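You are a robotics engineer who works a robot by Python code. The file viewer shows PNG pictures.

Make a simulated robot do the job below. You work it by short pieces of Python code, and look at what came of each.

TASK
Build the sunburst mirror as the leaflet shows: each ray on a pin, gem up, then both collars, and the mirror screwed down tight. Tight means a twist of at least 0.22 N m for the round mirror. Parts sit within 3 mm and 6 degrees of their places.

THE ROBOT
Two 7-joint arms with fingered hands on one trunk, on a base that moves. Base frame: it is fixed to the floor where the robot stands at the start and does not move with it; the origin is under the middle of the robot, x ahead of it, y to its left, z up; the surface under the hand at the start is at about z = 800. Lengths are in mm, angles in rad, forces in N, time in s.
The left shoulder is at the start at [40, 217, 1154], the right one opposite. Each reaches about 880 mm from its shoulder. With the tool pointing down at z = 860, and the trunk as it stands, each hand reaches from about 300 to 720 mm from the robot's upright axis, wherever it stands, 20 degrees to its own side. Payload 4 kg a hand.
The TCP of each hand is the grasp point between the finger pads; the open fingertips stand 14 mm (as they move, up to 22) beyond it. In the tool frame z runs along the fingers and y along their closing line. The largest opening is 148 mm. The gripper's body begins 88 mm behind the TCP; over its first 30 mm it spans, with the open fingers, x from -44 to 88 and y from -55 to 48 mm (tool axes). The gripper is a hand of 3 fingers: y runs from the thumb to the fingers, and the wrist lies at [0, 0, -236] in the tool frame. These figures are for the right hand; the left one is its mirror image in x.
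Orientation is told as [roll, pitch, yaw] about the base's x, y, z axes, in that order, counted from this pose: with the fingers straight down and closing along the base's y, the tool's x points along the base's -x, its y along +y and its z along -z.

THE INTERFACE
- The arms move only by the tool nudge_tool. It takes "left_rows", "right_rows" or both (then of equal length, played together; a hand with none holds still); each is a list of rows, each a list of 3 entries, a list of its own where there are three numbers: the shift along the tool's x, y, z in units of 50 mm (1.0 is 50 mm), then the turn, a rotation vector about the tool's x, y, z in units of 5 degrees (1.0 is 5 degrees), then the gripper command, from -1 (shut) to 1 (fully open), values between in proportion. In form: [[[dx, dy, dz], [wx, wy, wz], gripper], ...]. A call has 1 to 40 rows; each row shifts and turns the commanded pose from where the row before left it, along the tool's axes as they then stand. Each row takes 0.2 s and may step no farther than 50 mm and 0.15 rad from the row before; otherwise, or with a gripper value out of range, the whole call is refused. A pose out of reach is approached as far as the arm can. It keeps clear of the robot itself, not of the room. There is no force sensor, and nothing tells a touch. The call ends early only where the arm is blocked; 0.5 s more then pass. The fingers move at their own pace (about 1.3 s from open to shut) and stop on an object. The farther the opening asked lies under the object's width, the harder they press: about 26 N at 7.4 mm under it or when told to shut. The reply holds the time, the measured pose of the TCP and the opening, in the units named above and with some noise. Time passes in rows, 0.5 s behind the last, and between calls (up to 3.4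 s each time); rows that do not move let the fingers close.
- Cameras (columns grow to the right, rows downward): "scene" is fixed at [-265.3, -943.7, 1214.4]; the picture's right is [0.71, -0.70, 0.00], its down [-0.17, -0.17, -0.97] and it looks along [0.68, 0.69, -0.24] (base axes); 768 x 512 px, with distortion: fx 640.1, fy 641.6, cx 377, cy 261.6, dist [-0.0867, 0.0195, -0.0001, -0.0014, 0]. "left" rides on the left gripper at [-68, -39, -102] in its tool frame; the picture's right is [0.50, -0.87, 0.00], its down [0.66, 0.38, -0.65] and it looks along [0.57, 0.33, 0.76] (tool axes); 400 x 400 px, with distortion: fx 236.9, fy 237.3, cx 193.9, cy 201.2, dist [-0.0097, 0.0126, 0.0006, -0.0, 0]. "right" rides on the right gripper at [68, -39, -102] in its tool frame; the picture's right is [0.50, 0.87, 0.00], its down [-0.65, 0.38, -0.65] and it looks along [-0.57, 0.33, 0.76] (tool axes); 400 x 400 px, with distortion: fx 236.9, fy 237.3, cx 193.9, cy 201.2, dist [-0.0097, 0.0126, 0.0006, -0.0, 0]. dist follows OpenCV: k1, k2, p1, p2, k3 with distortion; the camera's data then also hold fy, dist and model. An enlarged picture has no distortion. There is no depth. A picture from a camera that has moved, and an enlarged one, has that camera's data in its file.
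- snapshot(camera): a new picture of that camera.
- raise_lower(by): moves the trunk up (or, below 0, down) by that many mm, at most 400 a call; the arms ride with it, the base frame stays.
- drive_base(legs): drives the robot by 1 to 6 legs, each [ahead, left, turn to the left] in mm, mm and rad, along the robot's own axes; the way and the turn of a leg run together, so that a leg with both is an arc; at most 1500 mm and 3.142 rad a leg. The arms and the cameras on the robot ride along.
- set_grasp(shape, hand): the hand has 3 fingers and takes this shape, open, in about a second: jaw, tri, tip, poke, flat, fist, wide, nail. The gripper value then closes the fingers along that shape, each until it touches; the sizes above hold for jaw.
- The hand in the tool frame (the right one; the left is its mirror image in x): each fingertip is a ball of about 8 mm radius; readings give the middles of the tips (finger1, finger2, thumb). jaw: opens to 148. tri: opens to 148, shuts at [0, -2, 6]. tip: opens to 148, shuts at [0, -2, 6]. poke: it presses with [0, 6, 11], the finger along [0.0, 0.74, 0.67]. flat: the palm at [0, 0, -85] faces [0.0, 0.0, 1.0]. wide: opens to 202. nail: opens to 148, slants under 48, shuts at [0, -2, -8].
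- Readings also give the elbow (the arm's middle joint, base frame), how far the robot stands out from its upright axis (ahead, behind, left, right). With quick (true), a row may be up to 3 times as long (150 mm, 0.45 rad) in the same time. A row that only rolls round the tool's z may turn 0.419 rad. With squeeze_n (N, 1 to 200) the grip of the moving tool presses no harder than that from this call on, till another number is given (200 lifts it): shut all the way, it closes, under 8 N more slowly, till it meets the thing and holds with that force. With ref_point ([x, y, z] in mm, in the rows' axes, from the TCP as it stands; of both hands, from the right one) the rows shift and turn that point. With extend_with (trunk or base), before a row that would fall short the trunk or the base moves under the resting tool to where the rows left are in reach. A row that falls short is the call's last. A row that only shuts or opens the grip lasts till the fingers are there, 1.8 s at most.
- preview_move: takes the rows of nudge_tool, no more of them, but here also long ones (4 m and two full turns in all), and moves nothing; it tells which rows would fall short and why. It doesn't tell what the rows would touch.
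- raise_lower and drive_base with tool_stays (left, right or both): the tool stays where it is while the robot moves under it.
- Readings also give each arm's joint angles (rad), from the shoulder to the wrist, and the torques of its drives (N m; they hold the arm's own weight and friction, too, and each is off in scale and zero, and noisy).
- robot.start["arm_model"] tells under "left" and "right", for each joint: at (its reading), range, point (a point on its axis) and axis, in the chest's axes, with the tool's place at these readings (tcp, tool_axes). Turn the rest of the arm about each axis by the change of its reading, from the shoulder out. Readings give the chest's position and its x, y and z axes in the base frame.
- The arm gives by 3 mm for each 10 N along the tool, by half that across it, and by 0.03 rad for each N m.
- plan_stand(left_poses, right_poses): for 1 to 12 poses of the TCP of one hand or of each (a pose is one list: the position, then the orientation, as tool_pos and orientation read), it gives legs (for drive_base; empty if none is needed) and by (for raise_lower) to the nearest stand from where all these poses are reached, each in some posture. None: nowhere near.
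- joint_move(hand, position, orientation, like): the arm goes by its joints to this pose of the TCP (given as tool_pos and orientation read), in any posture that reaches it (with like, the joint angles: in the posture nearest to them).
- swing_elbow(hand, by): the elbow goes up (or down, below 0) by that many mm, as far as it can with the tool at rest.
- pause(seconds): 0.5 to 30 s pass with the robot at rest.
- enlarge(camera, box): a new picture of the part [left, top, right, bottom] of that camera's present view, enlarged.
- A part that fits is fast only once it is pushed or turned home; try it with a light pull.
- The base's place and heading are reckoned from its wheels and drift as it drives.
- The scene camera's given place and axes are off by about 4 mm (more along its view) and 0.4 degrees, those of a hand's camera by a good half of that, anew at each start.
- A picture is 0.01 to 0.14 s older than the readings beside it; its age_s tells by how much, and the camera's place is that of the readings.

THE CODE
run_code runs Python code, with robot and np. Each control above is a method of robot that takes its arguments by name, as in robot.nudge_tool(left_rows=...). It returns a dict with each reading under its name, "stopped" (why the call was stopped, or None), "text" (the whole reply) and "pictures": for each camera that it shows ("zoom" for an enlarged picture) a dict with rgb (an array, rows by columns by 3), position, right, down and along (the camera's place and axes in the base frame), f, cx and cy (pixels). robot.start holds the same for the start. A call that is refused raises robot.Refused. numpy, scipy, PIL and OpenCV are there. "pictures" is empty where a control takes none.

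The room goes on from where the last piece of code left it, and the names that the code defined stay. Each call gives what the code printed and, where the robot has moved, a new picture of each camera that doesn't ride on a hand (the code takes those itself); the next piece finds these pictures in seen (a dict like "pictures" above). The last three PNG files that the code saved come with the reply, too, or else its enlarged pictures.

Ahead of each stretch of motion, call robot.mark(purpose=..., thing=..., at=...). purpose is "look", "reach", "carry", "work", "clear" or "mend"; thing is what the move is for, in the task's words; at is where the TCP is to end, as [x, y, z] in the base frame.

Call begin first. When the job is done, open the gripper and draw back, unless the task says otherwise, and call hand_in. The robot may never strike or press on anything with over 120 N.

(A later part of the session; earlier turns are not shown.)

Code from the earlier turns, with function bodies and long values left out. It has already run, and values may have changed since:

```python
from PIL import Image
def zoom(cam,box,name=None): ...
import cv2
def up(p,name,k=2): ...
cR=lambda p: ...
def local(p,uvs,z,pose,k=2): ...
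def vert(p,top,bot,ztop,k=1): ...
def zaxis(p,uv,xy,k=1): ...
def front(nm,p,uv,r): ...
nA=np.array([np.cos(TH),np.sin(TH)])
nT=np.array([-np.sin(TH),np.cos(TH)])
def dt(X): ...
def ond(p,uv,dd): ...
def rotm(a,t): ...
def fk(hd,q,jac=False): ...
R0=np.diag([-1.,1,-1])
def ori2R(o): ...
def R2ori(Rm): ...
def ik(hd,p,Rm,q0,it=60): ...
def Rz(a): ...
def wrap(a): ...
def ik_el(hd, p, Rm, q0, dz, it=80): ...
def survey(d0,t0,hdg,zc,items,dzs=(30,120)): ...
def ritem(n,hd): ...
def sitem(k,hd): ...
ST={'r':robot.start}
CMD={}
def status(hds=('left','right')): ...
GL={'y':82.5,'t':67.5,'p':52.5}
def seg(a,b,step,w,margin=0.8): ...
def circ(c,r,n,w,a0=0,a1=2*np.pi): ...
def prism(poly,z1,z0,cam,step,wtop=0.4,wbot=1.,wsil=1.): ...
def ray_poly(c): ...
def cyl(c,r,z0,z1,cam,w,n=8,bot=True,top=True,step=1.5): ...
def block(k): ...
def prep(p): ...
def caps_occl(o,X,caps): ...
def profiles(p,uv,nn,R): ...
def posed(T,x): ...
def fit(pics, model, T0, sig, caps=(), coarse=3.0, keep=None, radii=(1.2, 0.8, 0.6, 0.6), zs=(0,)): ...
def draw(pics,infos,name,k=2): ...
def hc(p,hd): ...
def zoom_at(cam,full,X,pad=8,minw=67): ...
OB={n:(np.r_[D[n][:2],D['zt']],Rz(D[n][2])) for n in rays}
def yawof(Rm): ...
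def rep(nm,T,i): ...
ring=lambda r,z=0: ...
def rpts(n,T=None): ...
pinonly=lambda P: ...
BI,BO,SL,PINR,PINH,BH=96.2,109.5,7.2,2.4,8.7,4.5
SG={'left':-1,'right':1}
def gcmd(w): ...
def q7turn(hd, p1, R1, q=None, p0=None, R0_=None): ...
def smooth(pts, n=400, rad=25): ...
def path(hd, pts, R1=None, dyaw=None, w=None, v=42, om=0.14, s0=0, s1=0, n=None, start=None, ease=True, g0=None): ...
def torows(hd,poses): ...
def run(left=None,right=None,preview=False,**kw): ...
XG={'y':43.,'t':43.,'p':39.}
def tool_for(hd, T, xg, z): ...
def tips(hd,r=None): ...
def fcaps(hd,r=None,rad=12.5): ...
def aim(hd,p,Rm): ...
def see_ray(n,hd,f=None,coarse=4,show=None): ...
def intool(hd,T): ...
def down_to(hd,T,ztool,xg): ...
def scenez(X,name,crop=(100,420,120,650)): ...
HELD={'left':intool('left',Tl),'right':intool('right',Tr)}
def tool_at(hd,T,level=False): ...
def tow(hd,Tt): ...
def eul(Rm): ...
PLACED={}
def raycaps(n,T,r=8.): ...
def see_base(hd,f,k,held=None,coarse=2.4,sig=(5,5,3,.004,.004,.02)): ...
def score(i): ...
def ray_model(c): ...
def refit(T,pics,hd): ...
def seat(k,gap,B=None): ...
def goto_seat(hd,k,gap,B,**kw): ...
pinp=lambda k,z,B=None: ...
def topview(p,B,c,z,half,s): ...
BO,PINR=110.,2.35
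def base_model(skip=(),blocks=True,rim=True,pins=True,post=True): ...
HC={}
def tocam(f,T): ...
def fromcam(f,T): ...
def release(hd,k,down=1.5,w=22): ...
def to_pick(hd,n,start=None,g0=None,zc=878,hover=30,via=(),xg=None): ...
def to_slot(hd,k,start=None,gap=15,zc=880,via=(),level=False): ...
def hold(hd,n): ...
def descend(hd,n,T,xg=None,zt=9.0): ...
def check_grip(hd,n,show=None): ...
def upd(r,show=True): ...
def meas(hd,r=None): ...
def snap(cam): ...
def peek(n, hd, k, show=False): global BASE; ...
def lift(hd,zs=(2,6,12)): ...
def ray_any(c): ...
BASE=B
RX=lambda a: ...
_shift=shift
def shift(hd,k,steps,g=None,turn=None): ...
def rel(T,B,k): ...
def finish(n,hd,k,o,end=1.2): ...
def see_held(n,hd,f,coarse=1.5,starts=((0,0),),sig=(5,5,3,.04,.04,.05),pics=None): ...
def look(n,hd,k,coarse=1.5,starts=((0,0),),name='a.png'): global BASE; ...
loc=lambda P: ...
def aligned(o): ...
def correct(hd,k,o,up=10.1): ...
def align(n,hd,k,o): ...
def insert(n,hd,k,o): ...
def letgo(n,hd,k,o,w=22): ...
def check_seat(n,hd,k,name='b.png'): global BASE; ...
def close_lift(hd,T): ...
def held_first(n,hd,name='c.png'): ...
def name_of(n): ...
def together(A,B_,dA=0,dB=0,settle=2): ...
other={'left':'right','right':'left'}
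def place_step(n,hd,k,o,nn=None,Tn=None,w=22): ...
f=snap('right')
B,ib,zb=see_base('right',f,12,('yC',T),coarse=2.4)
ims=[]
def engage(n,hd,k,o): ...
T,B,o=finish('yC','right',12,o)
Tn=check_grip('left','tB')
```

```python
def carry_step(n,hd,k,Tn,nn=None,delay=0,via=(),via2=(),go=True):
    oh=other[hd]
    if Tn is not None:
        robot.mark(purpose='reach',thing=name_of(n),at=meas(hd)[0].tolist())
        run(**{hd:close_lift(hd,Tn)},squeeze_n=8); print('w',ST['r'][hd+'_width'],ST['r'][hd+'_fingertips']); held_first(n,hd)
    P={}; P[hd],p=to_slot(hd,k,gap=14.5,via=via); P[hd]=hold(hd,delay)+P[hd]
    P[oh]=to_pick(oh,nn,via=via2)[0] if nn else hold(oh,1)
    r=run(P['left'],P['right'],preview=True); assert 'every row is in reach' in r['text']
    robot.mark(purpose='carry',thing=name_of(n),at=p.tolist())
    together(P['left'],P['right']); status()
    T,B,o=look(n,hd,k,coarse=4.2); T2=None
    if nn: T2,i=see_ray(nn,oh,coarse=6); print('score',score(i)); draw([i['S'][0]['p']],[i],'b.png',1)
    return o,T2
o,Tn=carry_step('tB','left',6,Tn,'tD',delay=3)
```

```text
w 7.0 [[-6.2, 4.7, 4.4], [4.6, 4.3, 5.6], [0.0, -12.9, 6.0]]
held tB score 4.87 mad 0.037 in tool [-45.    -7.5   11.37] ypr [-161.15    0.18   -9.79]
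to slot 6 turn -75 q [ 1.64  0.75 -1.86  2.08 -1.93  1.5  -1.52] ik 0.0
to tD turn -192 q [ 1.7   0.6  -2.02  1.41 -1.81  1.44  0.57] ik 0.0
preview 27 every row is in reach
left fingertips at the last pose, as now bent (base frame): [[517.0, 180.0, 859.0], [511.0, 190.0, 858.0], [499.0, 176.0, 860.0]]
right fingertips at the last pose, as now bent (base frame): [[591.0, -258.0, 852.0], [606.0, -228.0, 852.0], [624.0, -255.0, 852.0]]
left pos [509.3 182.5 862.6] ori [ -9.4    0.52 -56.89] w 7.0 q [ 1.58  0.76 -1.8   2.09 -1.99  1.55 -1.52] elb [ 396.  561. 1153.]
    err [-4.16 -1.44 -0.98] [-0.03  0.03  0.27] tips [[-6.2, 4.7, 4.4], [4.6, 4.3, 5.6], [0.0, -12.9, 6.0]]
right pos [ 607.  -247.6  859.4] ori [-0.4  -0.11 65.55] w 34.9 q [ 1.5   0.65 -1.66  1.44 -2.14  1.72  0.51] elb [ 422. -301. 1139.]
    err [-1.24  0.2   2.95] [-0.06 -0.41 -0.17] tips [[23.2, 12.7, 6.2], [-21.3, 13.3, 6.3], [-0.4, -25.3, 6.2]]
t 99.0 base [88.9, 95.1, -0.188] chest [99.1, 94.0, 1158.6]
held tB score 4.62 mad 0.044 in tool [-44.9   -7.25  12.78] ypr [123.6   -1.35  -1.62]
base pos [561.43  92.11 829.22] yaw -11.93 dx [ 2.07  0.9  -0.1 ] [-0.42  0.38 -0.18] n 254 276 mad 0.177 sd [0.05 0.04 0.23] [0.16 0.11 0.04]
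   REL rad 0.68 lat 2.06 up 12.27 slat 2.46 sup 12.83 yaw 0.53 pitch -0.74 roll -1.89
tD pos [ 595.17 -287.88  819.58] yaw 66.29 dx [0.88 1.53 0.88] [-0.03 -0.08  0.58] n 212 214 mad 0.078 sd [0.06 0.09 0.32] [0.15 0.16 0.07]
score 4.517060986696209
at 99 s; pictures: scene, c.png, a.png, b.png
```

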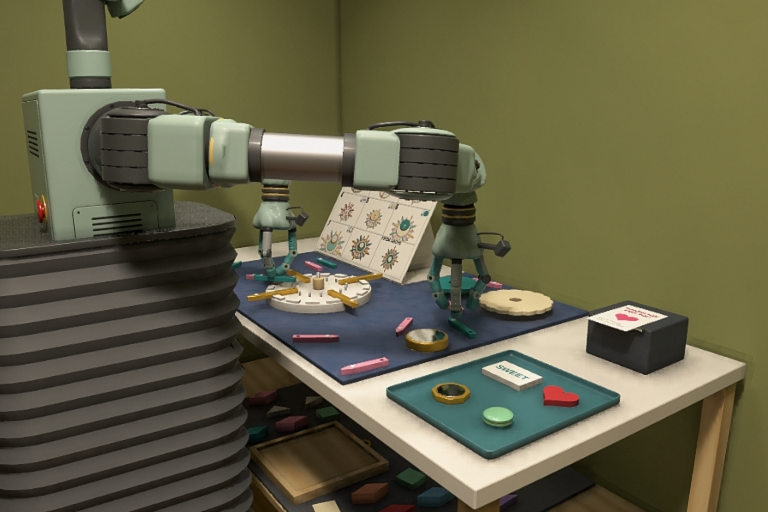

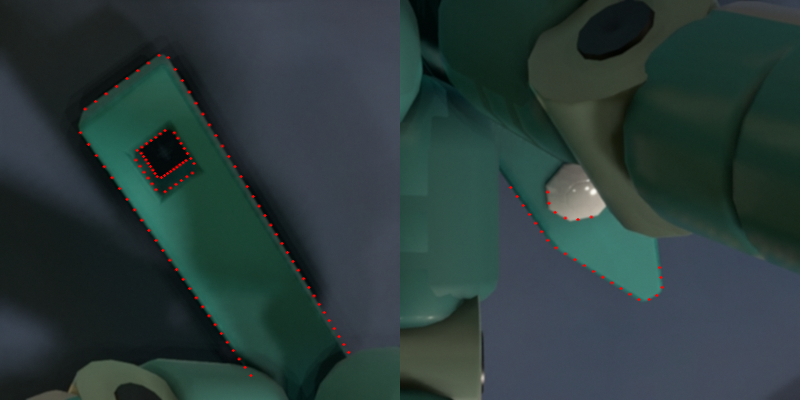

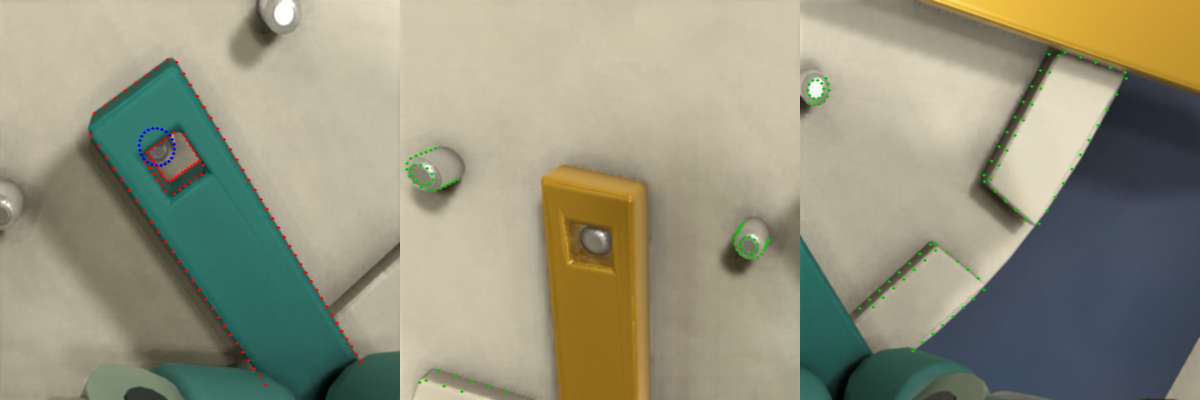

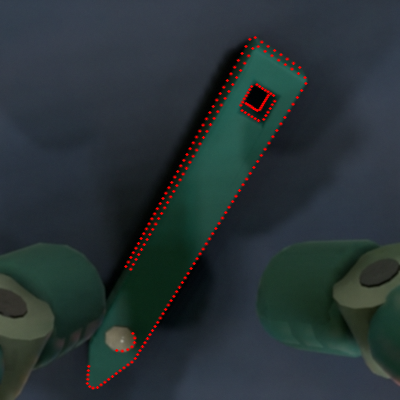

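```python
def base_model2(k0,held,B0):
    c0=60*np.array([np.cos(k0*np.pi/8),np.sin(k0*np.pi/8)])
    occ=[(seat(kk,0,(np.zeros(3),np.eye(3))),PLACED[kk][0],kk) for kk in PLACED]
    if held: occ.append(((B0[1].T@(held[1][0]-B0[0]),B0[1].T@held[1][1]),held[0][0],None))
    def hidden(P,cam,own):
        m=np.zeros(len(P),bool)
        for (t,Rm),c,kk in occ:
            Q=(P-t)@Rm; o=Rm.T@(cam-t)
            for z in(0,-4.5,-9):
                s=(z-Q[:,2])/(o[2]-Q[:,2]); X=Q+(o-Q)*s[:,None]
                ins=(s>0)&(X[:,0]>-10)&(X[:,0]<GL[c]+21)&(np.abs(X[:,1])<7.3)
                ins&=~(np.abs(X[:,:2]).max(1)<(2.45 if kk is None else 3.3)); m|=ins
        return m
    def f(cam):
        E=[]
        for k in range(16):
            a=k*np.pi/8; c=60*np.array([np.cos(a),np.sin(a)]); dk=min((k-k0)%16,(k0-k)%16)
            if dk>4: continue
            if k in PLACED: E+=circ([*c,PINH],1.35,12,.8)+circ([*c,PINH-1],PINR,14,.6)
            elif dk==0 and held: E+=circ([*c,PINH],1.35,14,.8)+circ([*c,PINH-1],PINR,24,1.)
            else: E+=cyl(c,PINR,0,PINH-1.0,cam,1.,n=8,bot=True)+circ([*c,PINH],1.35,12,.8)
            E+=prism(block(k),BH-.1,0,cam,2.5,wtop=.5,wbot=.12,wsil=.8)
        P=np.array([e[0] for e in E]); m=hidden(P,cam,None)
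        return [(e[0],e[1],e[2]*1.5*np.exp(-np.linalg.norm(e[0][:2]-c0)/70)) for e,h_ in zip(E,m) if not h_]
    return f
def see_base(hd,f,k,held=None,coarse=2.4,sig=(5,5,3,.005,.005,.02)):
    B=(BASE[0],Rz(yawof(BASE[1]))); pt=lambda kk,r,z:B[0]+B[1]@[r*np.cos(kk*np.pi/8),r*np.sin(kk*np.pi/8),z]; s=-SG[hd]
    pics=[zoom_at(hd,f,[pt(k+j,60,z) for j in js for z in(0,9)],pad=14) for js in((0,s),(0,-s),(-2*s,-3*s))]
    pics+=[zoom_at(hd,f,[pt(k+j*s,r,4) for j in js for r in(94,112)],pad=5) for js in((0.1,1.9),(-1.1,-2.9))]
    T,i=fit(pics,base_model2(k,None,B) if not held else base_model2(k,held,B),B,sig,coarse=coarse,caps=fcaps(hd),zs=(-1.5,0,1.5),radii=(1.0,.7,.5))
    T,i=fit(pics,base_model2(k,held,T),(T[0],Rz(yawof(T[1]))),sig,coarse=0,caps=fcaps(hd),radii=(.6,.4,.3))
    print('base',T[0],'ypr',eul(T[1]),'n',i['n'],'mad %.3f score %.2f'%(i['mad'],score(i))); return T,i,pics
def look(n,hd,k,coarse=1.5,starts=((0,0),),name='a.png'):
    global BASE
    f=snap(hd); T,i,z=see_held(n,hd,f,coarse=coarse,starts=starts)
    B,ib,zb=see_base(hd,f,k,(n,T),coarse=max(coarse,2.4)); BASE=B; out=rel(T,B,k)
    draw([z[0]]+zb[:2],[i,ib,ib],name,1); ST['zb']=(zb,ib)
    return T,B,out
ZG=9.6
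T,B,o=look('tB','left',6,coarse=1.5); zb,ib=ST['zb']; draw(zb[2:],[ib],'b.png',1)
```

```text
held tB score 4.66 mad 0.045 in tool [-44.9   -7.25  12.79] ypr [123.62  -1.36  -1.61]
base [561.38  92.12 829.82] ypr [-12.     0.08  -0.25] n 326 mad 0.142 score 3.45
   REL rad 0.49 lat 2.08 up 12.43 slat 2.55 sup 13.54 yaw 0.62 pitch -1.48 roll -1.84
at 99 s; pictures: a.png, b.png
```

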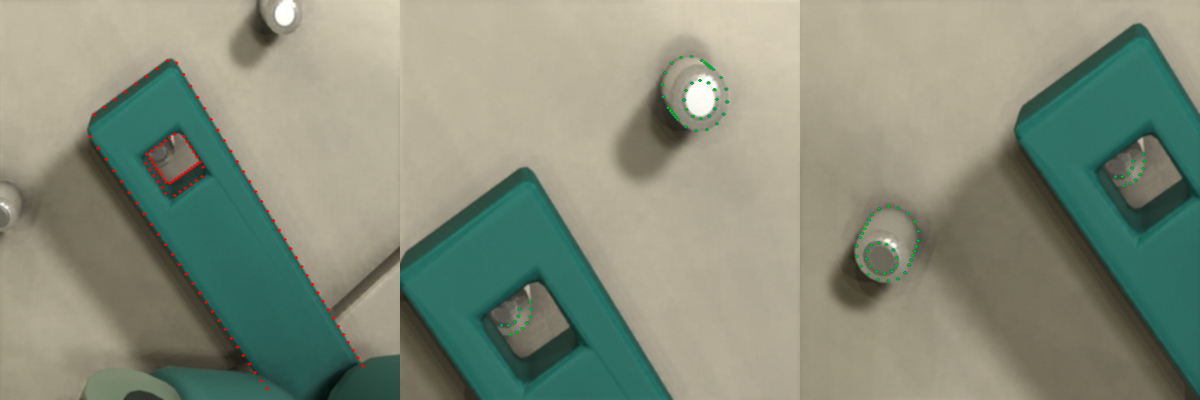

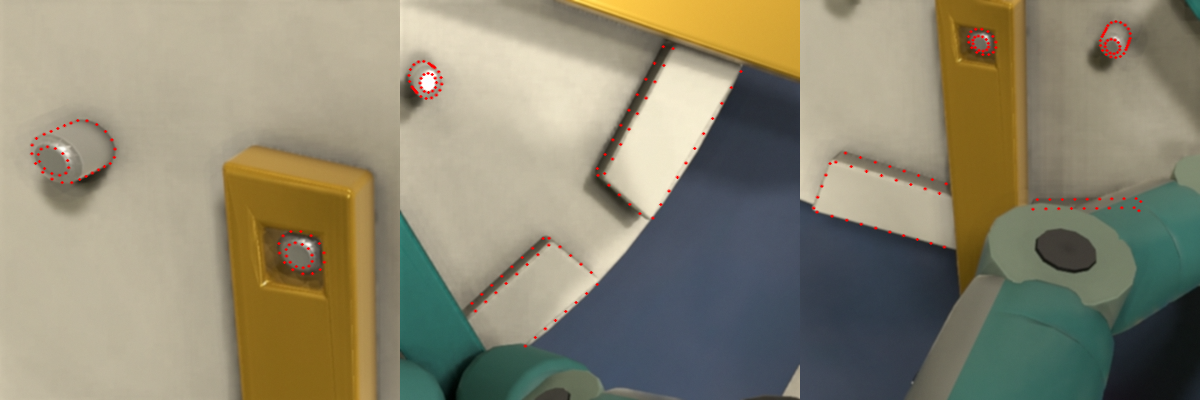

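```python
Tn=place_step('tB','left',6,o,'tD',Tn); status()
```

```text
held tB score 4.35 mad 0.066 in tool [-45.04  -7.67  11.73] ypr [122.88   0.86  -0.97]
base [560.15  91.67 829.83] ypr [-11.88   0.23  -0.26] n 341 mad 0.125 score 3.61
   REL rad -0.76 lat -0.82 up 11.71 slat -1.00 sup 11.08 yaw -0.24 pitch 0.83 roll -1.31
held tB score 4.47 mad 0.063 in tool [-45.01  -7.49  12.13] ypr [122.85  -0.44   0.66]
base [561.15  92.8  829.95] ypr [-11.99   0.01  -0.27] n 344 mad 0.157 score 3.43
   REL rad 0.05 lat -0.07 up 10.25 slat -0.19 sup 10.72 yaw -0.15 pitch -0.63 roll 0.46
   in-hand change [ 0.03 -0.38  0.29] [0.37 1.13 0.98] score 4.59
base [561.68  91.7  828.37] ypr [-11.79   0.03  -0.15] n 339 mad 0.134 score 3.31
   REL rad 0.59 lat 0.38 up 6.78 slat 0.52 sup 6.26 yaw 0.19 pitch 0.69 roll 1.48
   in-hand change [-0.04 -0.19  0.17] [0.17 0.66 0.76] score 4.55
base [560.93  91.67 829.2 ] ypr [-11.92  -0.14  -0.19] n 344 mad 0.132 score 3.52
   REL rad 0.12 lat 0.08 up 0.99 slat 0.05 sup 0.97 yaw -0.03 pitch 0.03 roll 1.35
base [561.1   92.08 830.47] ypr [-11.97  -0.01  -0.06] n 345 mad 0.113 score 3.40
   REL rad 0.31 lat 0.27 up -0.74 slat 0.13 sup -0.53 yaw -0.19 pitch -0.28 roll 0.17
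tD pos [ 596.13 -288.92  818.71] yaw 66.21 dx [ 0.95 -1.03  0.01] [-0.09 -0.08 -0.08] n 231 235 mad 0.069 sd [0.06 0.09 0.26] [0.15 0.16 0.07]
   in tool [43.41 -5.82  8.23] yaw off -0.2
left pos [512.51 186.52 859.05] ori [-12.49  -0.23 -57.58] w 22.1 q [ 1.55  0.79 -1.78  2.06 -1.94  1.52 -1.6 ] elb [ 392.  569. 1149.]
    err [-3.24  0.95  1.18] [-0.02 -0.08 -0.14] tips [[-17.4, 10.1, 6.2], [16.5, 10.3, 7.1], [0.3, -19.3, 5.6]]
right pos [ 608.46 -246.9   826.99] ori [-0.11 -0.11 65.95] w 34.9 q [ 1.44  0.64 -1.66  1.41 -2.15  1.66  0.51] elb [ 422. -298. 1119.]
    err [-0.68 -0.71  2.29] [ 0.04 -0.28 -0.36] tips [[23.2, 12.7, 6.2], [-21.3, 13.3, 6.3], [-0.4, -25.3, 6.2]]
t 105.4 base [88.9, 95.1, -0.188] chest [99.0, 94.1, 1158.6]
at 105 s; pictures: scene, a.png, b.png
```

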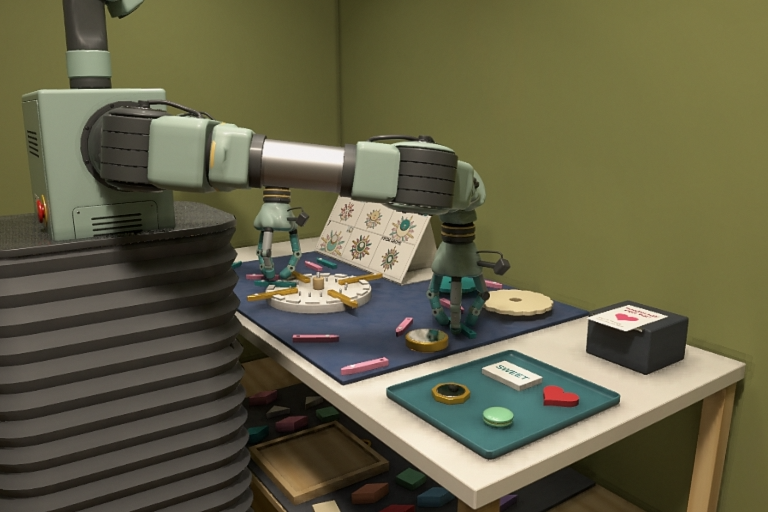

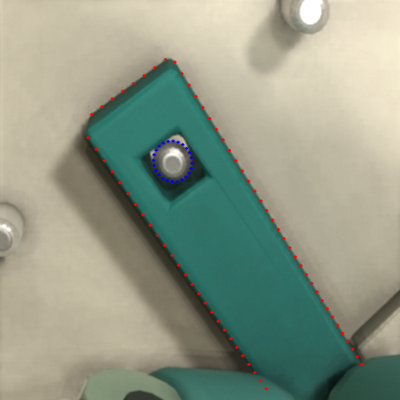

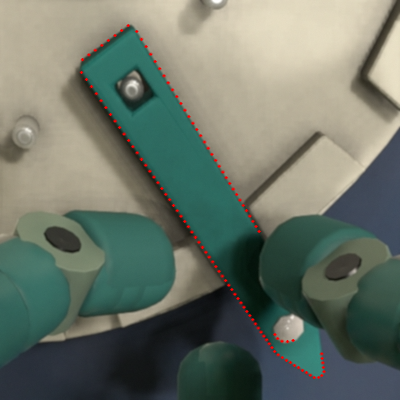

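```python
o,Tn=carry_step('tD','right',10,Tn,'tC',delay=2); print(ST['r']['stands out'])
```

```text
w 7.5 [[6.3, 2.6, 5.1], [-6.4, 2.4, 4.9], [-0.8, -14.0, 4.4]]
held tD score 4.07 mad 0.042 in tool [43.87 -9.72 10.67] ypr [66.99  1.    4.4 ]
to slot 10 turn 146 q [ 1.56  0.25 -1.75  1.9  -2.06  1.62 -1.16] ik 0.0
to tC turn 262 q [ 1.54  1.32 -1.76  1.93 -2.15  1.65  2.32] ik 0.0
preview 36 every row is in reach
left fingertips at the last pose, as now bent (base frame): [[553.0, 425.0, 852.0], [584.0, 439.0, 852.0], [556.0, 458.0, 852.0]]
right fingertips at the last pose, as now bent (base frame): [[485.0, 29.0, 858.0], [475.0, 22.0, 859.0], [471.0, 40.0, 860.0]]
left pos [564.1 441.5 858.2] ori [   0.     -0.11 -155.16] w 35.4 q [ 1.15  1.33 -1.28  1.96 -2.27  1.81  2.25] elb [ 224.  676. 1120.]
    err [-3.55  0.11  0.84] [-0.05  0.1   0.16] tips [[-21.9, 13.0, 5.9], [22.1, 13.2, 6.7], [-0.4, -26.0, 6.1]]
right pos [476.9  28.6 863.6] ori [  -4.3    -1.15 -147.94] w 7.5 q [ 1.63  0.24 -1.84  1.93 -1.98  1.5  -1.09] elb [ 478. -160. 1172.]
    err [-2.77  2.13  1.02] [-0.15 -0.05 -0.08] tips [[6.3, 2.6, 5.1], [-6.4, 2.4, 4.9], [-0.8, -14.0, 4.4]]
t 116.8 base [88.9, 95.1, -0.188] chest [99.0, 97.7, 1158.3]
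held tD score 3.63 mad 0.034 in tool [43.88 -9.77 11.23] ypr [-147.17   -0.42    1.42]
base [559.92  94.4  830.53] ypr [-11.73   0.09   0.21] n 340 mad 0.114 score 3.45
   REL rad -0.82 lat -0.80 up 14.40 slat -1.13 sup 14.77 yaw -0.44 pitch -0.50 roll 1.63
tC pos [521.88 431.36 819.03] yaw 24.49 dx [-1.94  1.15  0.13] [ 0.03 -0.02 -0.2 ] n 206 206 mad 0.067 sd [0.1  0.07 0.33] [0.16 0.15 0.07]
score 4.231957325879092
[477.0, 276.0, 636.0, 335.0]
at 117 s; pictures: scene, c.png, a.png, b.png
```

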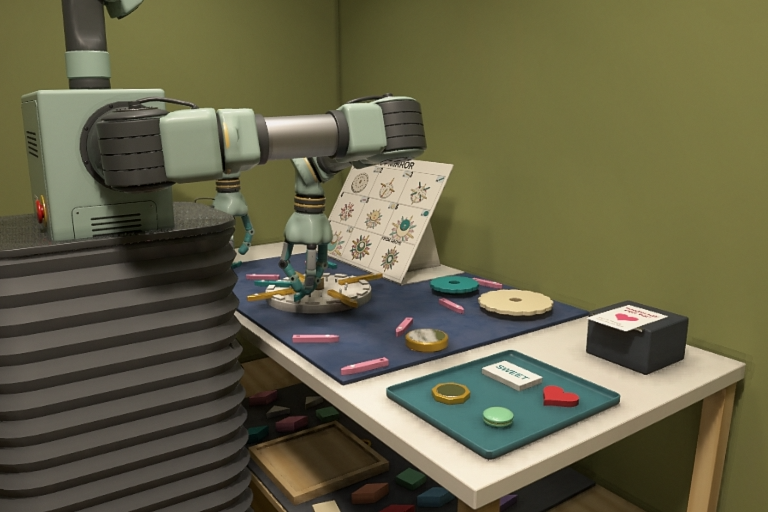

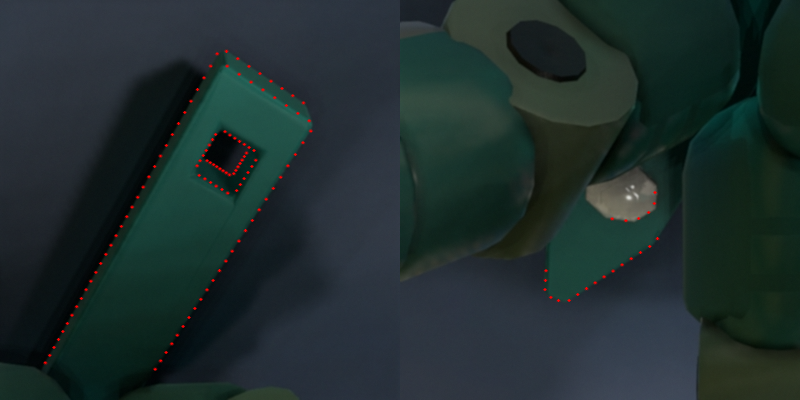

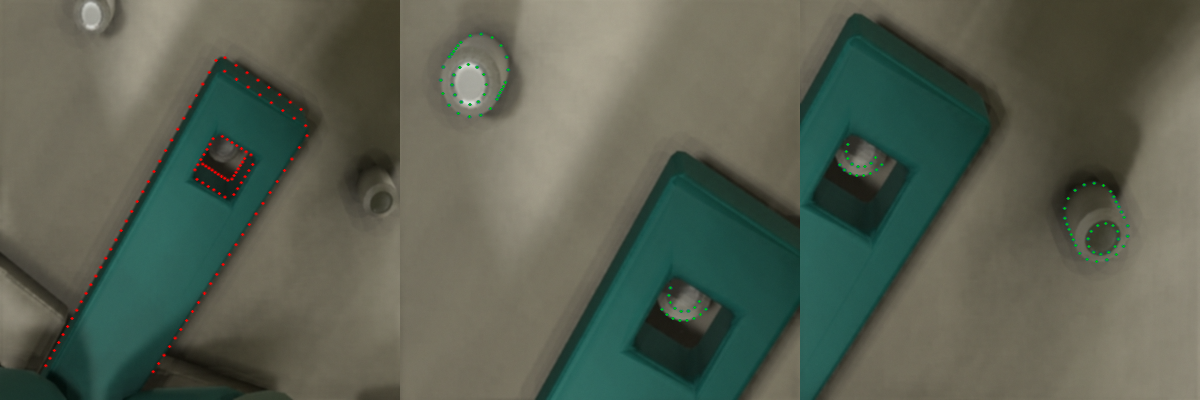

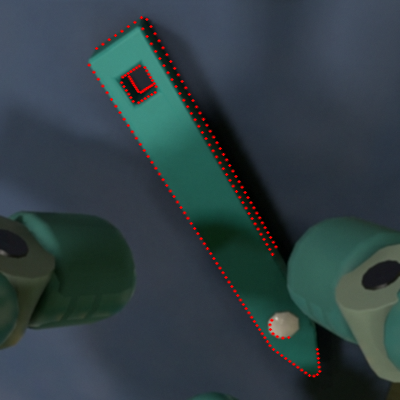

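```python
Tn=place_step('tD','right',10,o,'tC',Tn)
```

```text
held tD score 3.75 mad 0.031 in tool [43.86 -9.75 11.37] ypr [-146.68   -0.51   -0.12]
base [560.03  93.9  829.73] ypr [-11.74   0.04   0.26] n 320 mad 0.099 score 3.90
   REL rad 0.61 lat 1.55 up 10.48 slat 1.59 sup 10.99 yaw 0.06 pitch -0.67 roll 0.10
held tD score 3.77 mad 0.038 in tool [43.86 -9.77 11.31] ypr [-146.71   -0.57   -0.04]
base [558.84  92.98 829.62] ypr [-11.71  -0.1    0.08] n 338 mad 0.139 score 3.66
   REL rad -0.97 lat 0.23 up 9.48 slat 0.23 sup 10.00 yaw -0.00 pitch -0.70 roll -0.06
held tD score 3.70 mad 0.034 in tool [43.83 -9.75 11.36] ypr [-146.73   -0.55   -0.01]
base [558.51  93.17 829.81] ypr [-11.66  -0.1   -0.08] n 344 mad 0.121 score 3.63
   REL rad -0.18 lat -0.33 up 10.33 slat -0.38 sup 10.75 yaw -0.07 pitch -0.56 roll -0.14
   in-hand change [-0.17 -0.    0.8 ] [ 0.22  0.68 -2.28] score 3.85
base [559.4   94.38 829.57] ypr [-11.7   -0.07   0.16] n 334 mad 0.116 score 3.62
   REL rad 0.11 lat 0.60 up 6.03 slat 0.83 sup 6.06 yaw 0.31 pitch -0.04 roll -2.27
   in-hand change [-0.07 -0.29  0.01] [0.26 0.2  0.34] score 3.98
base [559.01  92.97 830.03] ypr [-11.78  -0.15   0.16] n 363 mad 0.098 score 3.88
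   REL rad 0.44 lat 0.11 up 0.42 slat 0.34 sup 0.87 yaw 0.31 pitch -0.60 roll 0.24
base [558.18  93.11 829.67] ypr [-11.83  -0.02   0.02] n 340 mad 0.095 score 3.72
   REL rad 0.24 lat 0.34 up -0.39 slat 0.31 sup -0.41 yaw -0.04 pitch 0.02 roll 0.36
tC pos [521.93 430.14 818.68] yaw 24.43 dx [ 0.06 -1.22 -0.22] [ 0.02  0.02 -0.06] n 229 230 mad 0.083 sd [0.1  0.07 0.28] [0.16 0.15 0.07]
   in tool [-42.52  -7.43  10.38] yaw off 0.3
at 124 s; pictures: scene, a.png, b.png
```

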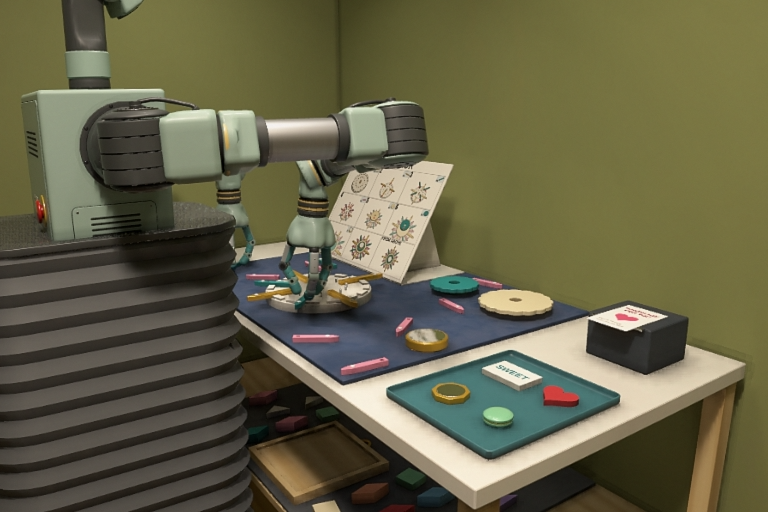

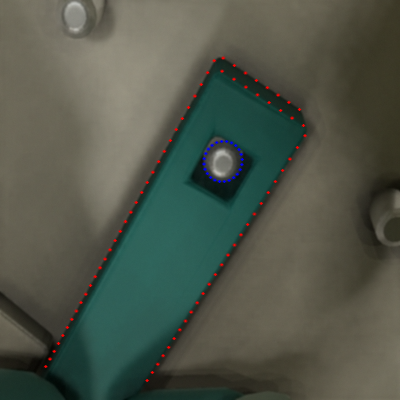

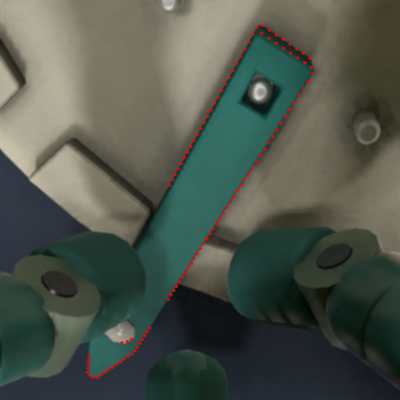

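```python
XG['p']=43.
def aligned(o): return abs(o['rad'])<1.0 and abs(o['lat'])<1.0 and o['up']<12.0 and abs(o['yaw'])<1.0 and abs(o['roll'])<3 and abs(o['pitch'])<2.5
def correct(hd,k,o,up=10.1):
    d=np.array([-o['rad'],-o['lat'],up-o['up']]); d[:2]-=np.sign(d[:2])*np.minimum(np.abs(d[:2])*.35,.35)
    tn=np.array([-o['roll']*(abs(o['roll'])>1.5),-o['pitch']*(abs(o['pitch'])>1.5),-o['yaw']*(abs(o['yaw'])>.3)])
    assert np.hypot(*d[:2])<7 and -9<d[2]<4 and np.abs(tn).max()<9,(d,tn)
    m=2 if np.linalg.norm(d)<3 and np.abs(tn).max()<2 else 3 if np.abs(tn).max()<4 else 4
    P=[_shift(hd,k,[d*s],turn=tn*s)[0] for s in np.sin(np.arange(1,m+1)/m*np.pi/2)]; return P+[P[-1]]*2
def engage(n,hd,k,o):
    dz=min(o['up'],o['sup'])-5.8; r_,l_=-.65*o['rad'],-.65*o['lat']; assert aligned(o) and 1<dz<6.5
    tn=(0,0,-o['yaw']*(abs(o['yaw'])>.3))
    run(**{hd:shift(hd,k,[(r_,l_,-min(.6,dz*.1)),(r_,l_,-dz*.35),(r_,l_,-dz*.7),(r_,l_,-dz),(r_,l_,-dz)],turn=tn)})
    T,B,o2=peek(n,hd,k); assert o2['up']<7.4 and abs(o2['pitch']-o['pitch'])<3 and max(abs(o2['rad']),abs(o2['lat']))<.95,'not on the pin'; return o2
def post_gap(hd,P,n=None):
    m=1e9
    for (p0,Ra,_),(p1,Rb_,_) in zip(P,P[1:]):
        for s in(0,.33,.67):
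            p=p0+(p1-p0)*s; Rm=Ra; X=[p+Rm@np.array([26*np.cos(a),26*np.sin(a),18]) for a in np.linspace(0,6.28,12)]+[p+Rm@[0,0,18]]
            if n: X+=[p+Rm@(HELD[hd][0]+HELD[hd][1]@[x,0,-9]) for x in np.arange(-9,GL[n[0]]+21,8)]
            X=np.array(X); d=np.maximum(np.hypot(*(X[:,:2]-BASE[0][:2]).T)-20,0); m=min(m,np.hypot(d,np.maximum(X[:,2]-866,0)).min())
    return m
def carry_step(n,hd,k,Tn,nn=None,delay=0,via=(),via2=(),zc=880):
    oh=other[hd]
    if Tn is not None:
        robot.mark(purpose='reach',thing=name_of(n),at=meas(hd)[0].tolist())
        run(**{hd:close_lift(hd,Tn)},squeeze_n=8); print('w',ST['r'][hd+'_width'],ST['r'][hd+'_fingertips']); held_first(n,hd)
    P={}; P[hd],p=to_slot(hd,k,gap=14.5,via=via,zc=zc); g1=post_gap(hd,P[hd],n); P[hd]=hold(hd,delay)+P[hd]
    P[oh]=to_pick(oh,nn,via=via2)[0] if nn else hold(oh,2); g2=post_gap(oh,P[oh]); print('post gaps %.0f %.0f'%(g1,g2)); assert min(g1,g2)>7
    r=robot_preview(P['left'],P['right'])
    robot.mark(purpose='carry',thing=name_of(n),at=p.tolist())
    together(P['left'],P['right']); print([ (h_,np.array(ST['r'][h_+'_joint angles']),dt(ST['r'][h_+'_elbow'])) for h_ in('left','right')])
    T,B,o=look(n,hd,k,coarse=4.2); T2=None
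    if nn: T2,i=see_ray(nn,oh,coarse=6); print('score %.2f'%score(i)); draw([i['S'][0]['p']],[i],'b.png',1); OB[nn]=T2
    return o,T2
def robot_preview(A,B_):
    PP={'left':list(A),'right':list(B_)}; n=max(map(len,PP.values()))
    for v in PP.values(): v+=[v[-1]]*(n-len(v))
    if n>40: PP={k:[v[int(round(j))] for j in np.linspace(0,n-1,40)] for k,v in PP.items()}
    r=robot.preview_move(**{k+'_rows':torows(k,v) for k,v in PP.items()})
    if 'every row is in reach' not in r['text']: print(r['text']); raise RuntimeError('preview')
OB['pG']=(np.array([397.4,-265.4,818.7]),OB['pG'][1])
o,TG=carry_step('tC','left',14,Tn,'pG',zc=898)
```

```text
w 7.0 [[-4.9, 3.3, 6.4], [7.0, 2.2, 5.0], [-0.5, -13.7, 5.2]]
held tC score 4.15 mad 0.058 in tool [-42.45  -8.81  11.66] ypr [24.79 -0.17 -5.94]
to slot 14 turn -81 q [ 1.52  0.15 -1.69  1.46 -2.26  1.8   1.53] ik 0.0
to pG turn -47 q [ 1.68  1.18 -1.99  2.38 -2.24  1.58 -0.76] ik 0.0
post gaps 12 59
[('left', array([ 1.46,  0.18, -1.59,  1.5 , -2.39,  1.92,  1.49]), array([ 476.,  362., 1121.])), ('right', array([ 1.7 ,  1.18, -1.98,  2.43, -2.25,  1.59, -0.71]), array([ 278., -430., 1166.]))]
held tC score 5.84 mad 0.058 in tool [-42.25  -8.84  12.27] ypr [-56.49  -0.5   -0.42]
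base [559.27  95.82 828.84] ypr [-11.93  -0.14   0.37] n 290 mad 0.147 score 3.97
   REL rad 4.05 lat -0.64 up 15.01 slat -0.30 sup 15.50 yaw 0.44 pitch -0.65 roll -0.78
pG pos [ 394.68 -264.46  819.66] yaw 165.50 dx [-2.72  0.94  0.96] [ 0.15 -0.08  0.18] n 204 204 mad 0.087 sd [0.09 0.07 0.32] [0.16 0.16 0.09]
score 5.25
at 131 s; pictures: scene, c.png, a.png, b.png
```

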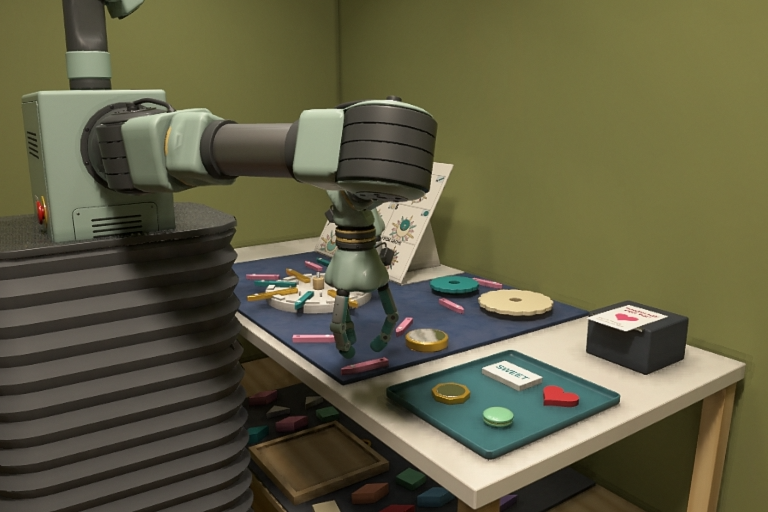

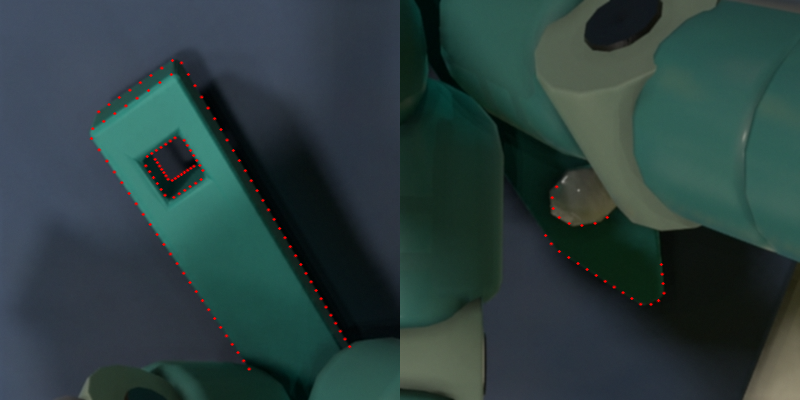

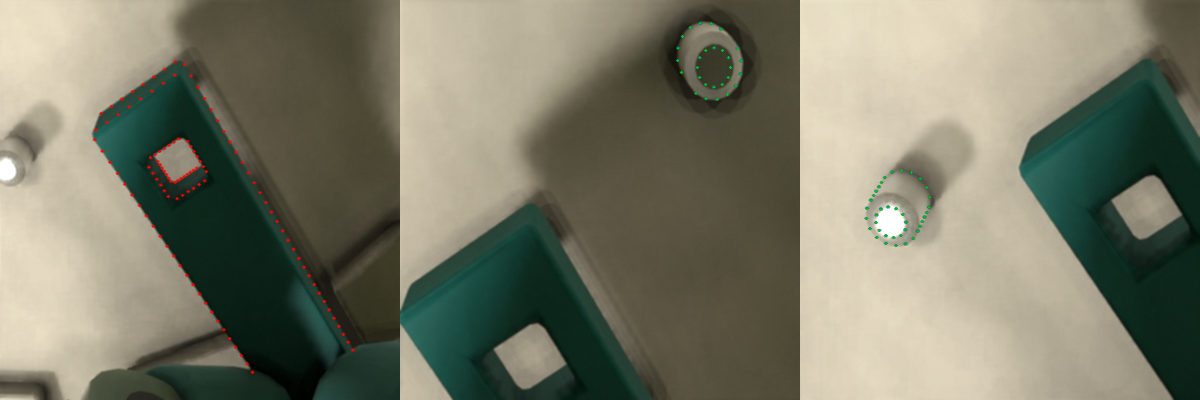

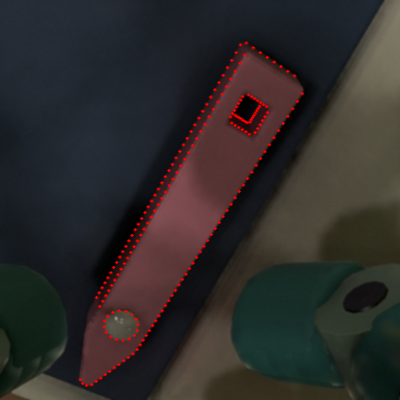

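```python
place_step('tC','left',14,o)
p,Rm=tool_for('left',OB['tA'],43,858); print(q7turn('left',p,Rm), np.degrees(wrap(yawof(Rm)-yawof(CMD['left'][1]))))
status(['left'])
```

```text
held tC score 5.31 mad 0.056 in tool [-42.25  -8.83  12.25] ypr [-56.93  -0.43  -0.3 ]
base [559.02  96.28 829.03] ypr [-11.92  -0.14   0.28] n 334 mad 0.123 score 4.03
   REL rad -0.43 lat -0.25 up 10.04 slat -0.26 sup 10.44 yaw -0.02 pitch -0.53 roll -0.60
   in-hand change [-0.04  0.02  0.07] [-0.02  0.17  0.18] score 4.79
base [558.26  96.67 829.79] ypr [-11.94  -0.14   0.27] n 333 mad 0.121 score 4.18
   REL rad 0.42 lat -0.32 up 6.11 slat -0.38 sup 6.29 yaw -0.08 pitch -0.24 roll -0.46
   in-hand change [ 0.01  0.14 -0.1 ] [-0.09  0.32 -0.05] score 4.20
base [560.13  95.42 828.51] ypr [-11.92  -0.06   0.19] n 363 mad 0.115 score 3.98
   REL rad -0.55 lat -0.50 up 2.13 slat -0.61 sup 2.23 yaw -0.14 pitch -0.13 roll -0.54
base [559.77  96.5  829.11] ypr [-12.07  -0.01   0.1 ] n 336 mad 0.133 score 3.41
   REL rad -0.58 lat -0.62 up -0.16 slat -0.56 sup 0.08 yaw 0.09 pitch -0.32 roll -1.05
(np.float64(2.3647634361563377), array([ 1.41,  0.64, -1.46,  1.04, -2.27,  1.83,  2.95]), np.float64(0.000605033100441655)) 135.8050953118561
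left pos [605.69   4.89 859.48] ori [ -6.19   0.23 123.13] w 22.8 q [ 1.45  0.18 -1.59  1.51 -2.4   1.91  1.49] elb [ 477.  366. 1113.]
    err [-1.81  0.54  0.84] [-0.03 -0.21  0.31] tips [[-16.0, 9.5, 5.9], [15.4, 9.6, 6.2], [-0.2, -19.1, 6.4]]
t 136.5 base [88.9, 95.1, -0.188] chest [98.9, 93.1, 1157.9]
at 137 s; pictures: scene, a.png, b.png
```

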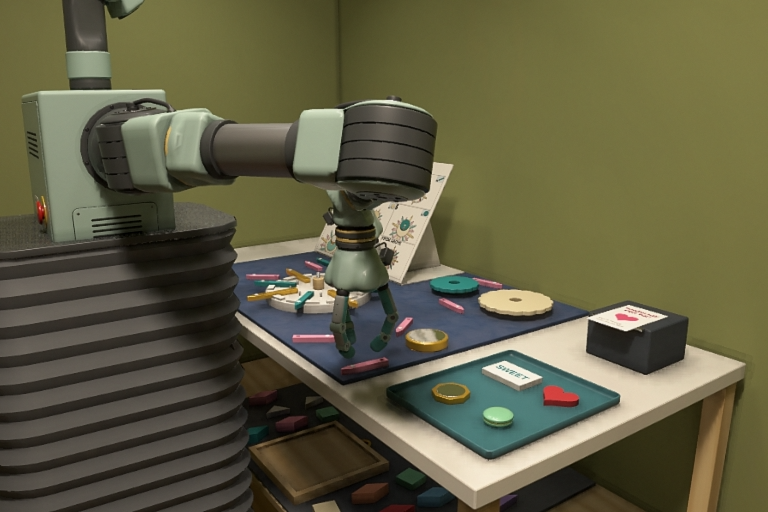

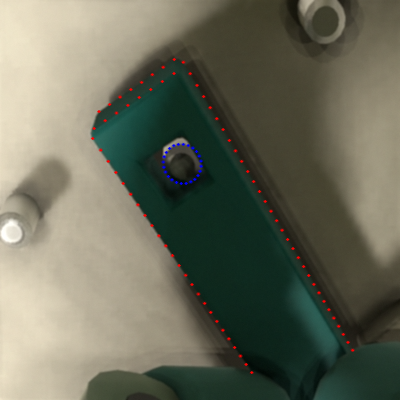

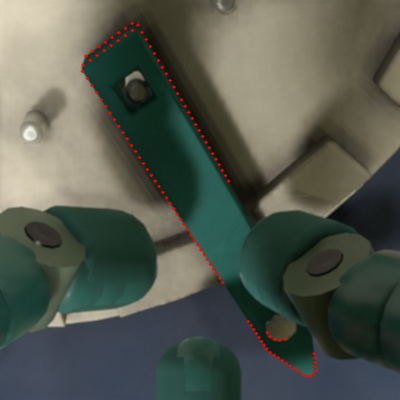

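```python
def reach_step(n,hd,via=(),zc=878):
    P,p=to_pick(hd,n,via=via,zc=zc); g=post_gap(hd,P); assert g>7,g
    robot_preview(*( (P,hold('right',1)) if hd=='left' else (hold('left',1),P)))
    robot.mark(purpose='reach',thing=name_of(n),at=p.tolist())
    run(**{hd:P+[P[-1]]}); print(np.array(ST['r'][hd+'_joint angles']),dt(ST['r'][hd+'_elbow']))
    T,i=see_ray(n,hd,coarse=6); print('score %.2f'%score(i)); draw([i['S'][0]['p']],[i],'b.png',1); assert score(i)>3.3; return T
def down_step(n,hd,T):
    Q=descend(hd,n,T,zt=ZG); run(**{hd:Q+[Q[-1]]}); return check_grip(hd,n)
Tn=reach_step('tA','left'); Tn=down_step('tA','left',Tn); status(['left'])
```

```text
to tA turn 136 q [ 1.41  0.64 -1.46  1.04 -2.27  1.83  2.95] ik 0.0
[ 1.26  0.62 -1.13  1.09 -2.61  2.05  2.84] [ 413.  523. 1080.]
tA pos [744.2  261.12 818.72] yaw 78.83 dx [-1.37 -2.07 -0.18] [-0.01 -0.02  0.31] n 207 207 mad 0.034 sd [0.09 0.06 0.33] [0.15 0.16 0.07]
score 4.35
tA pos [743.37 260.45 818.83] yaw 79.00 dx [-0.83 -0.67 -0.07] [-0.01 -0.05  0.17] n 233 233 mad 0.039 sd [0.09 0.05 0.26] [0.15 0.16 0.07]
   in tool [-44.34  -6.9    9.13] yaw off -0.1
left pos [758.66 302.64 827.94] ori [   0.34    0.   -101.13] w 36.0 q [ 1.22  0.62 -1.11  1.07 -2.61  2.    2.85] elb [ 413.  517. 1061.]
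    err [-2.6   0.45  1.36] [ 0.06 -0.31  0.3 ] tips [[-21.8, 13.1, 6.1], [22.1, 13.4, 6.1], [0.1, -26.0, 5.9]]
t 142.8 base [88.9, 95.1, -0.188] chest [99.1, 94.6, 1152.3]
at 143 s; pictures: scene, b.png
```

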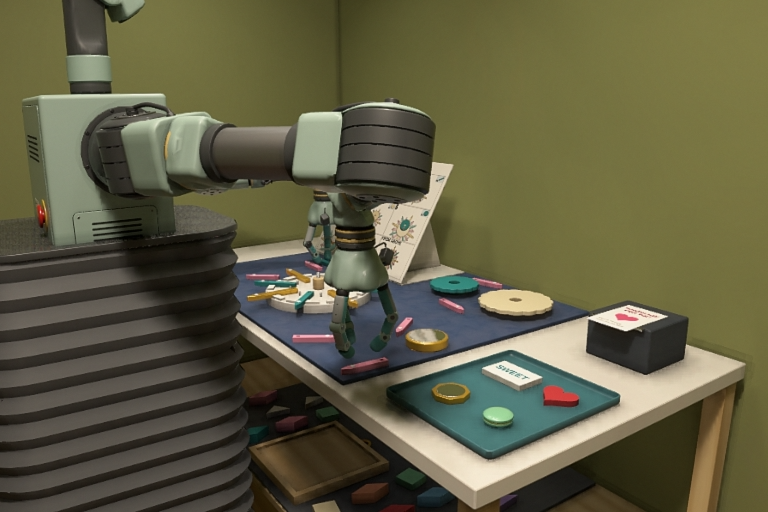

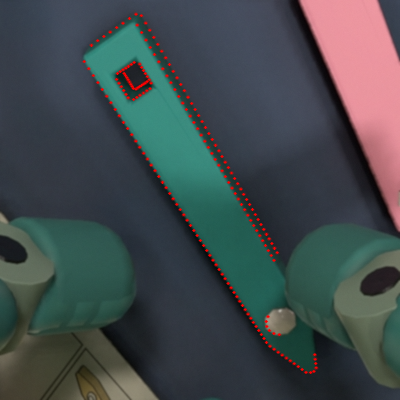

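```python
o,_=carry_step('tA','left',2,Tn)
```

```text
w 6.7 [[-4.6, 3.1, 5.3], [6.2, 2.9, 5.6], [-0.5, -13.4, 5.0]]
held tA score 3.95 mad 0.052 in tool [-43.9  -9.1  11. ] ypr [77.91  0.81 -2.51]
to slot 2 turn -45 q [ 1.36  0.5  -1.4   1.52 -2.45  2.05  2.67] ik 0.0
post gaps 33 366
[('left', array([ 1.32,  0.49, -1.32,  1.54, -2.56,  2.15,  2.62]), array([ 441.,  475., 1077.])), ('right', array([ 1.71,  1.18, -1.99,  2.43, -2.24,  1.6 , -0.72]), array([ 281., -430., 1164.]))]
held tA score 1.07 mad 0.096 in tool [-42.87 -11.67  11.21] ypr [34.78  0.04  0.52]
base [557.37  93.32 828.23] ypr [-11.97   0.16  -0.35] n 280 mad 0.122 score 3.52
   REL rad 4.17 lat 1.10 up 15.58 slat 2.41 sup 15.83 yaw 1.75 pitch -0.33 roll 0.64
at 149 s; pictures: scene, c.png, a.png
```

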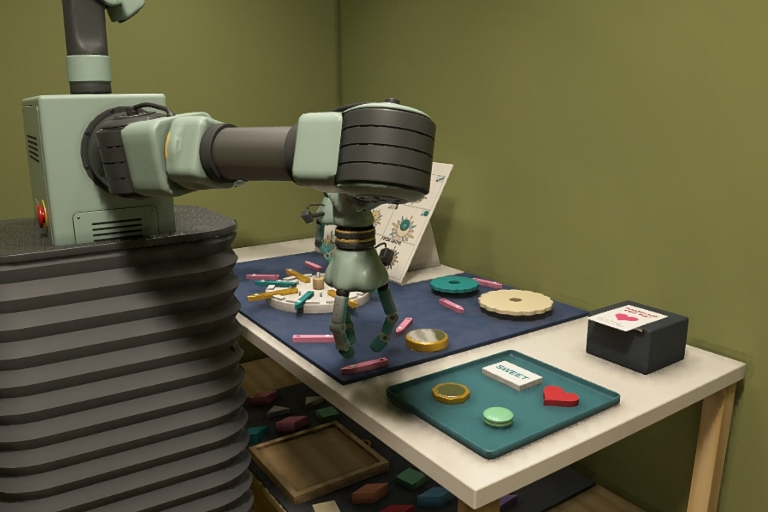

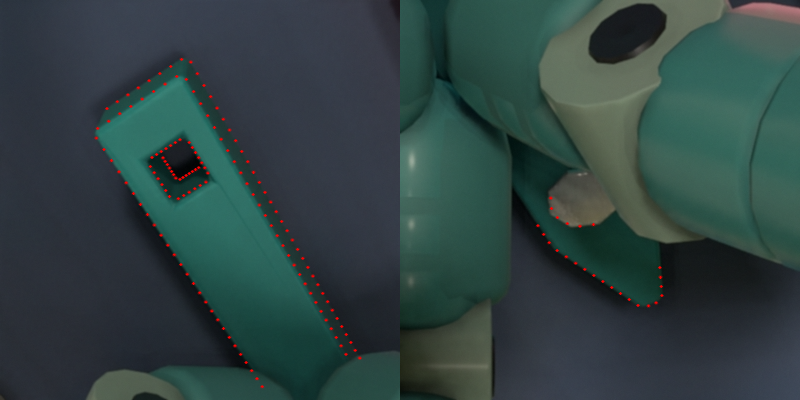

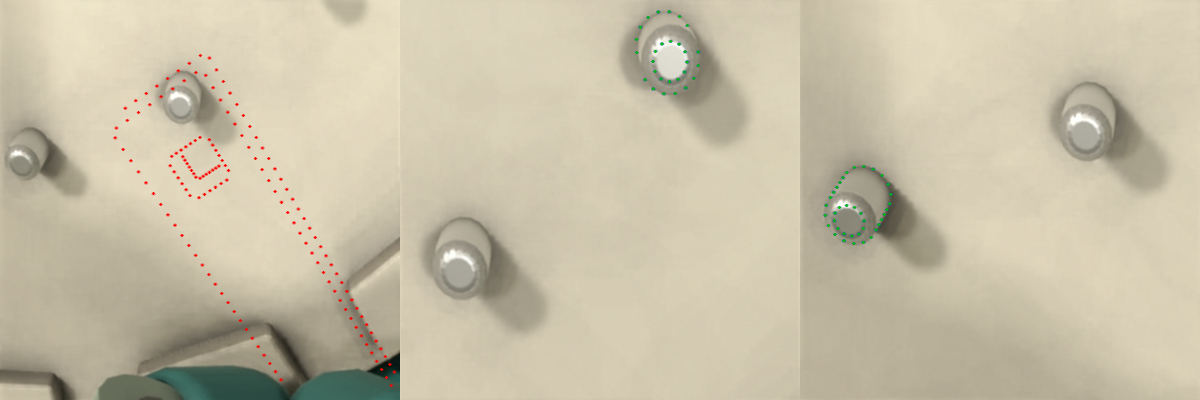

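```python
HC.pop('left',None); status(['left']); f=snap('left'); up(f,'a.png'); zoom('scene',[250,235,378,320],'b.png')
```

```text
left pos [652.83 143.16 863.81] ori [  -2.23    0.92 -145.76] w 0.0 q [ 1.32  0.49 -1.32  1.54 -2.56  2.15  2.62] elb [ 441.  475. 1077.]
    err [-2.05 -0.48 -0.51] [ 0.06 -0.01  0.3 ] tips [[-5.6, 3.0, 7.0], [6.3, 3.0, 6.9], [-0.1, -8.3, 5.9]]
t 149.2 base [88.9, 95.1, -0.188] chest [98.3, 94.1, 1151.9]
at 149 s; pictures: a.png, b.png
```

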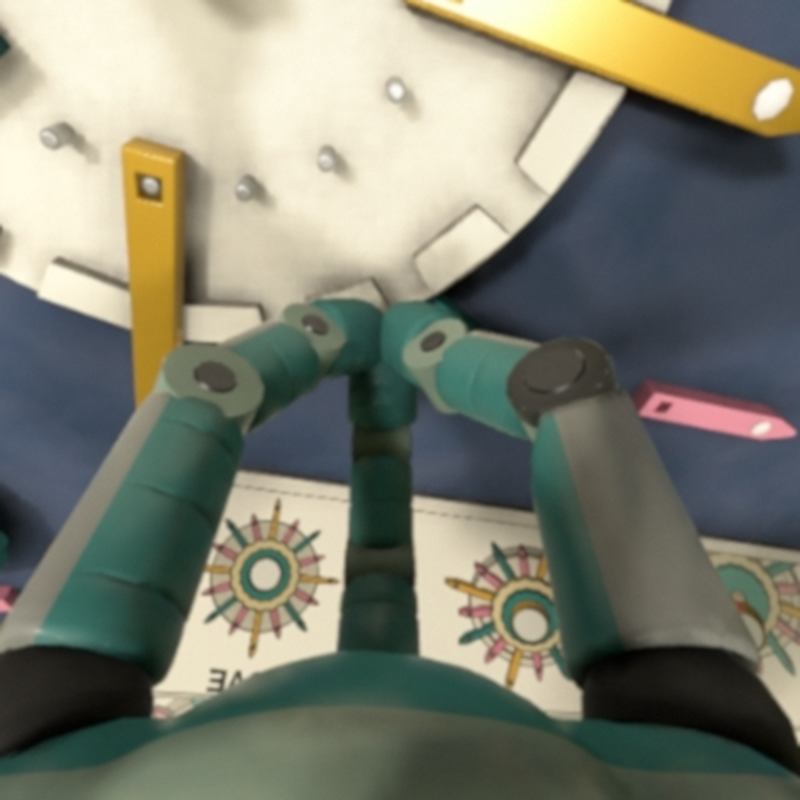

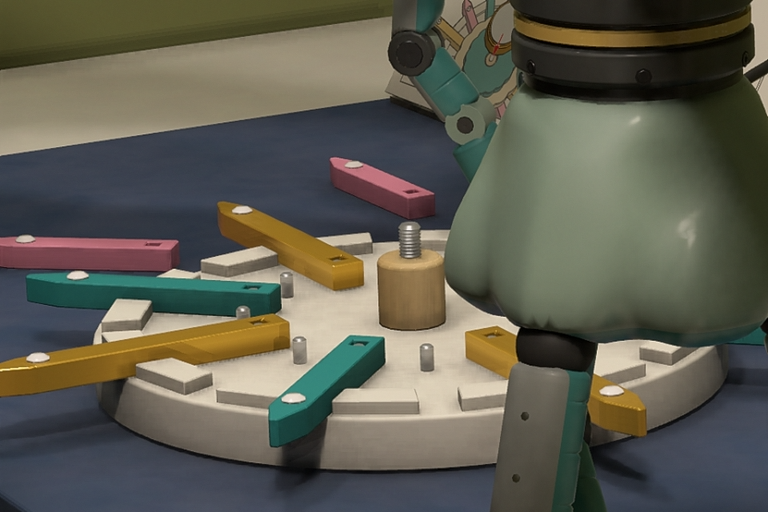

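```python
c=CMD['left']; Rl=Rz(yawof(c[1]@R0.T))@R0; p=c[0]+np.r_[15*nA+20*nT,18]
robot.mark(purpose='mend',thing='teal ray',at=p.tolist())
P=path('left',[p],Rl,w=80,v=14); run(left=P+[P[-1]]); f=snap('left'); up(f,'a.png')
```

```text
at 151 s; pictures: scene, a.png
```

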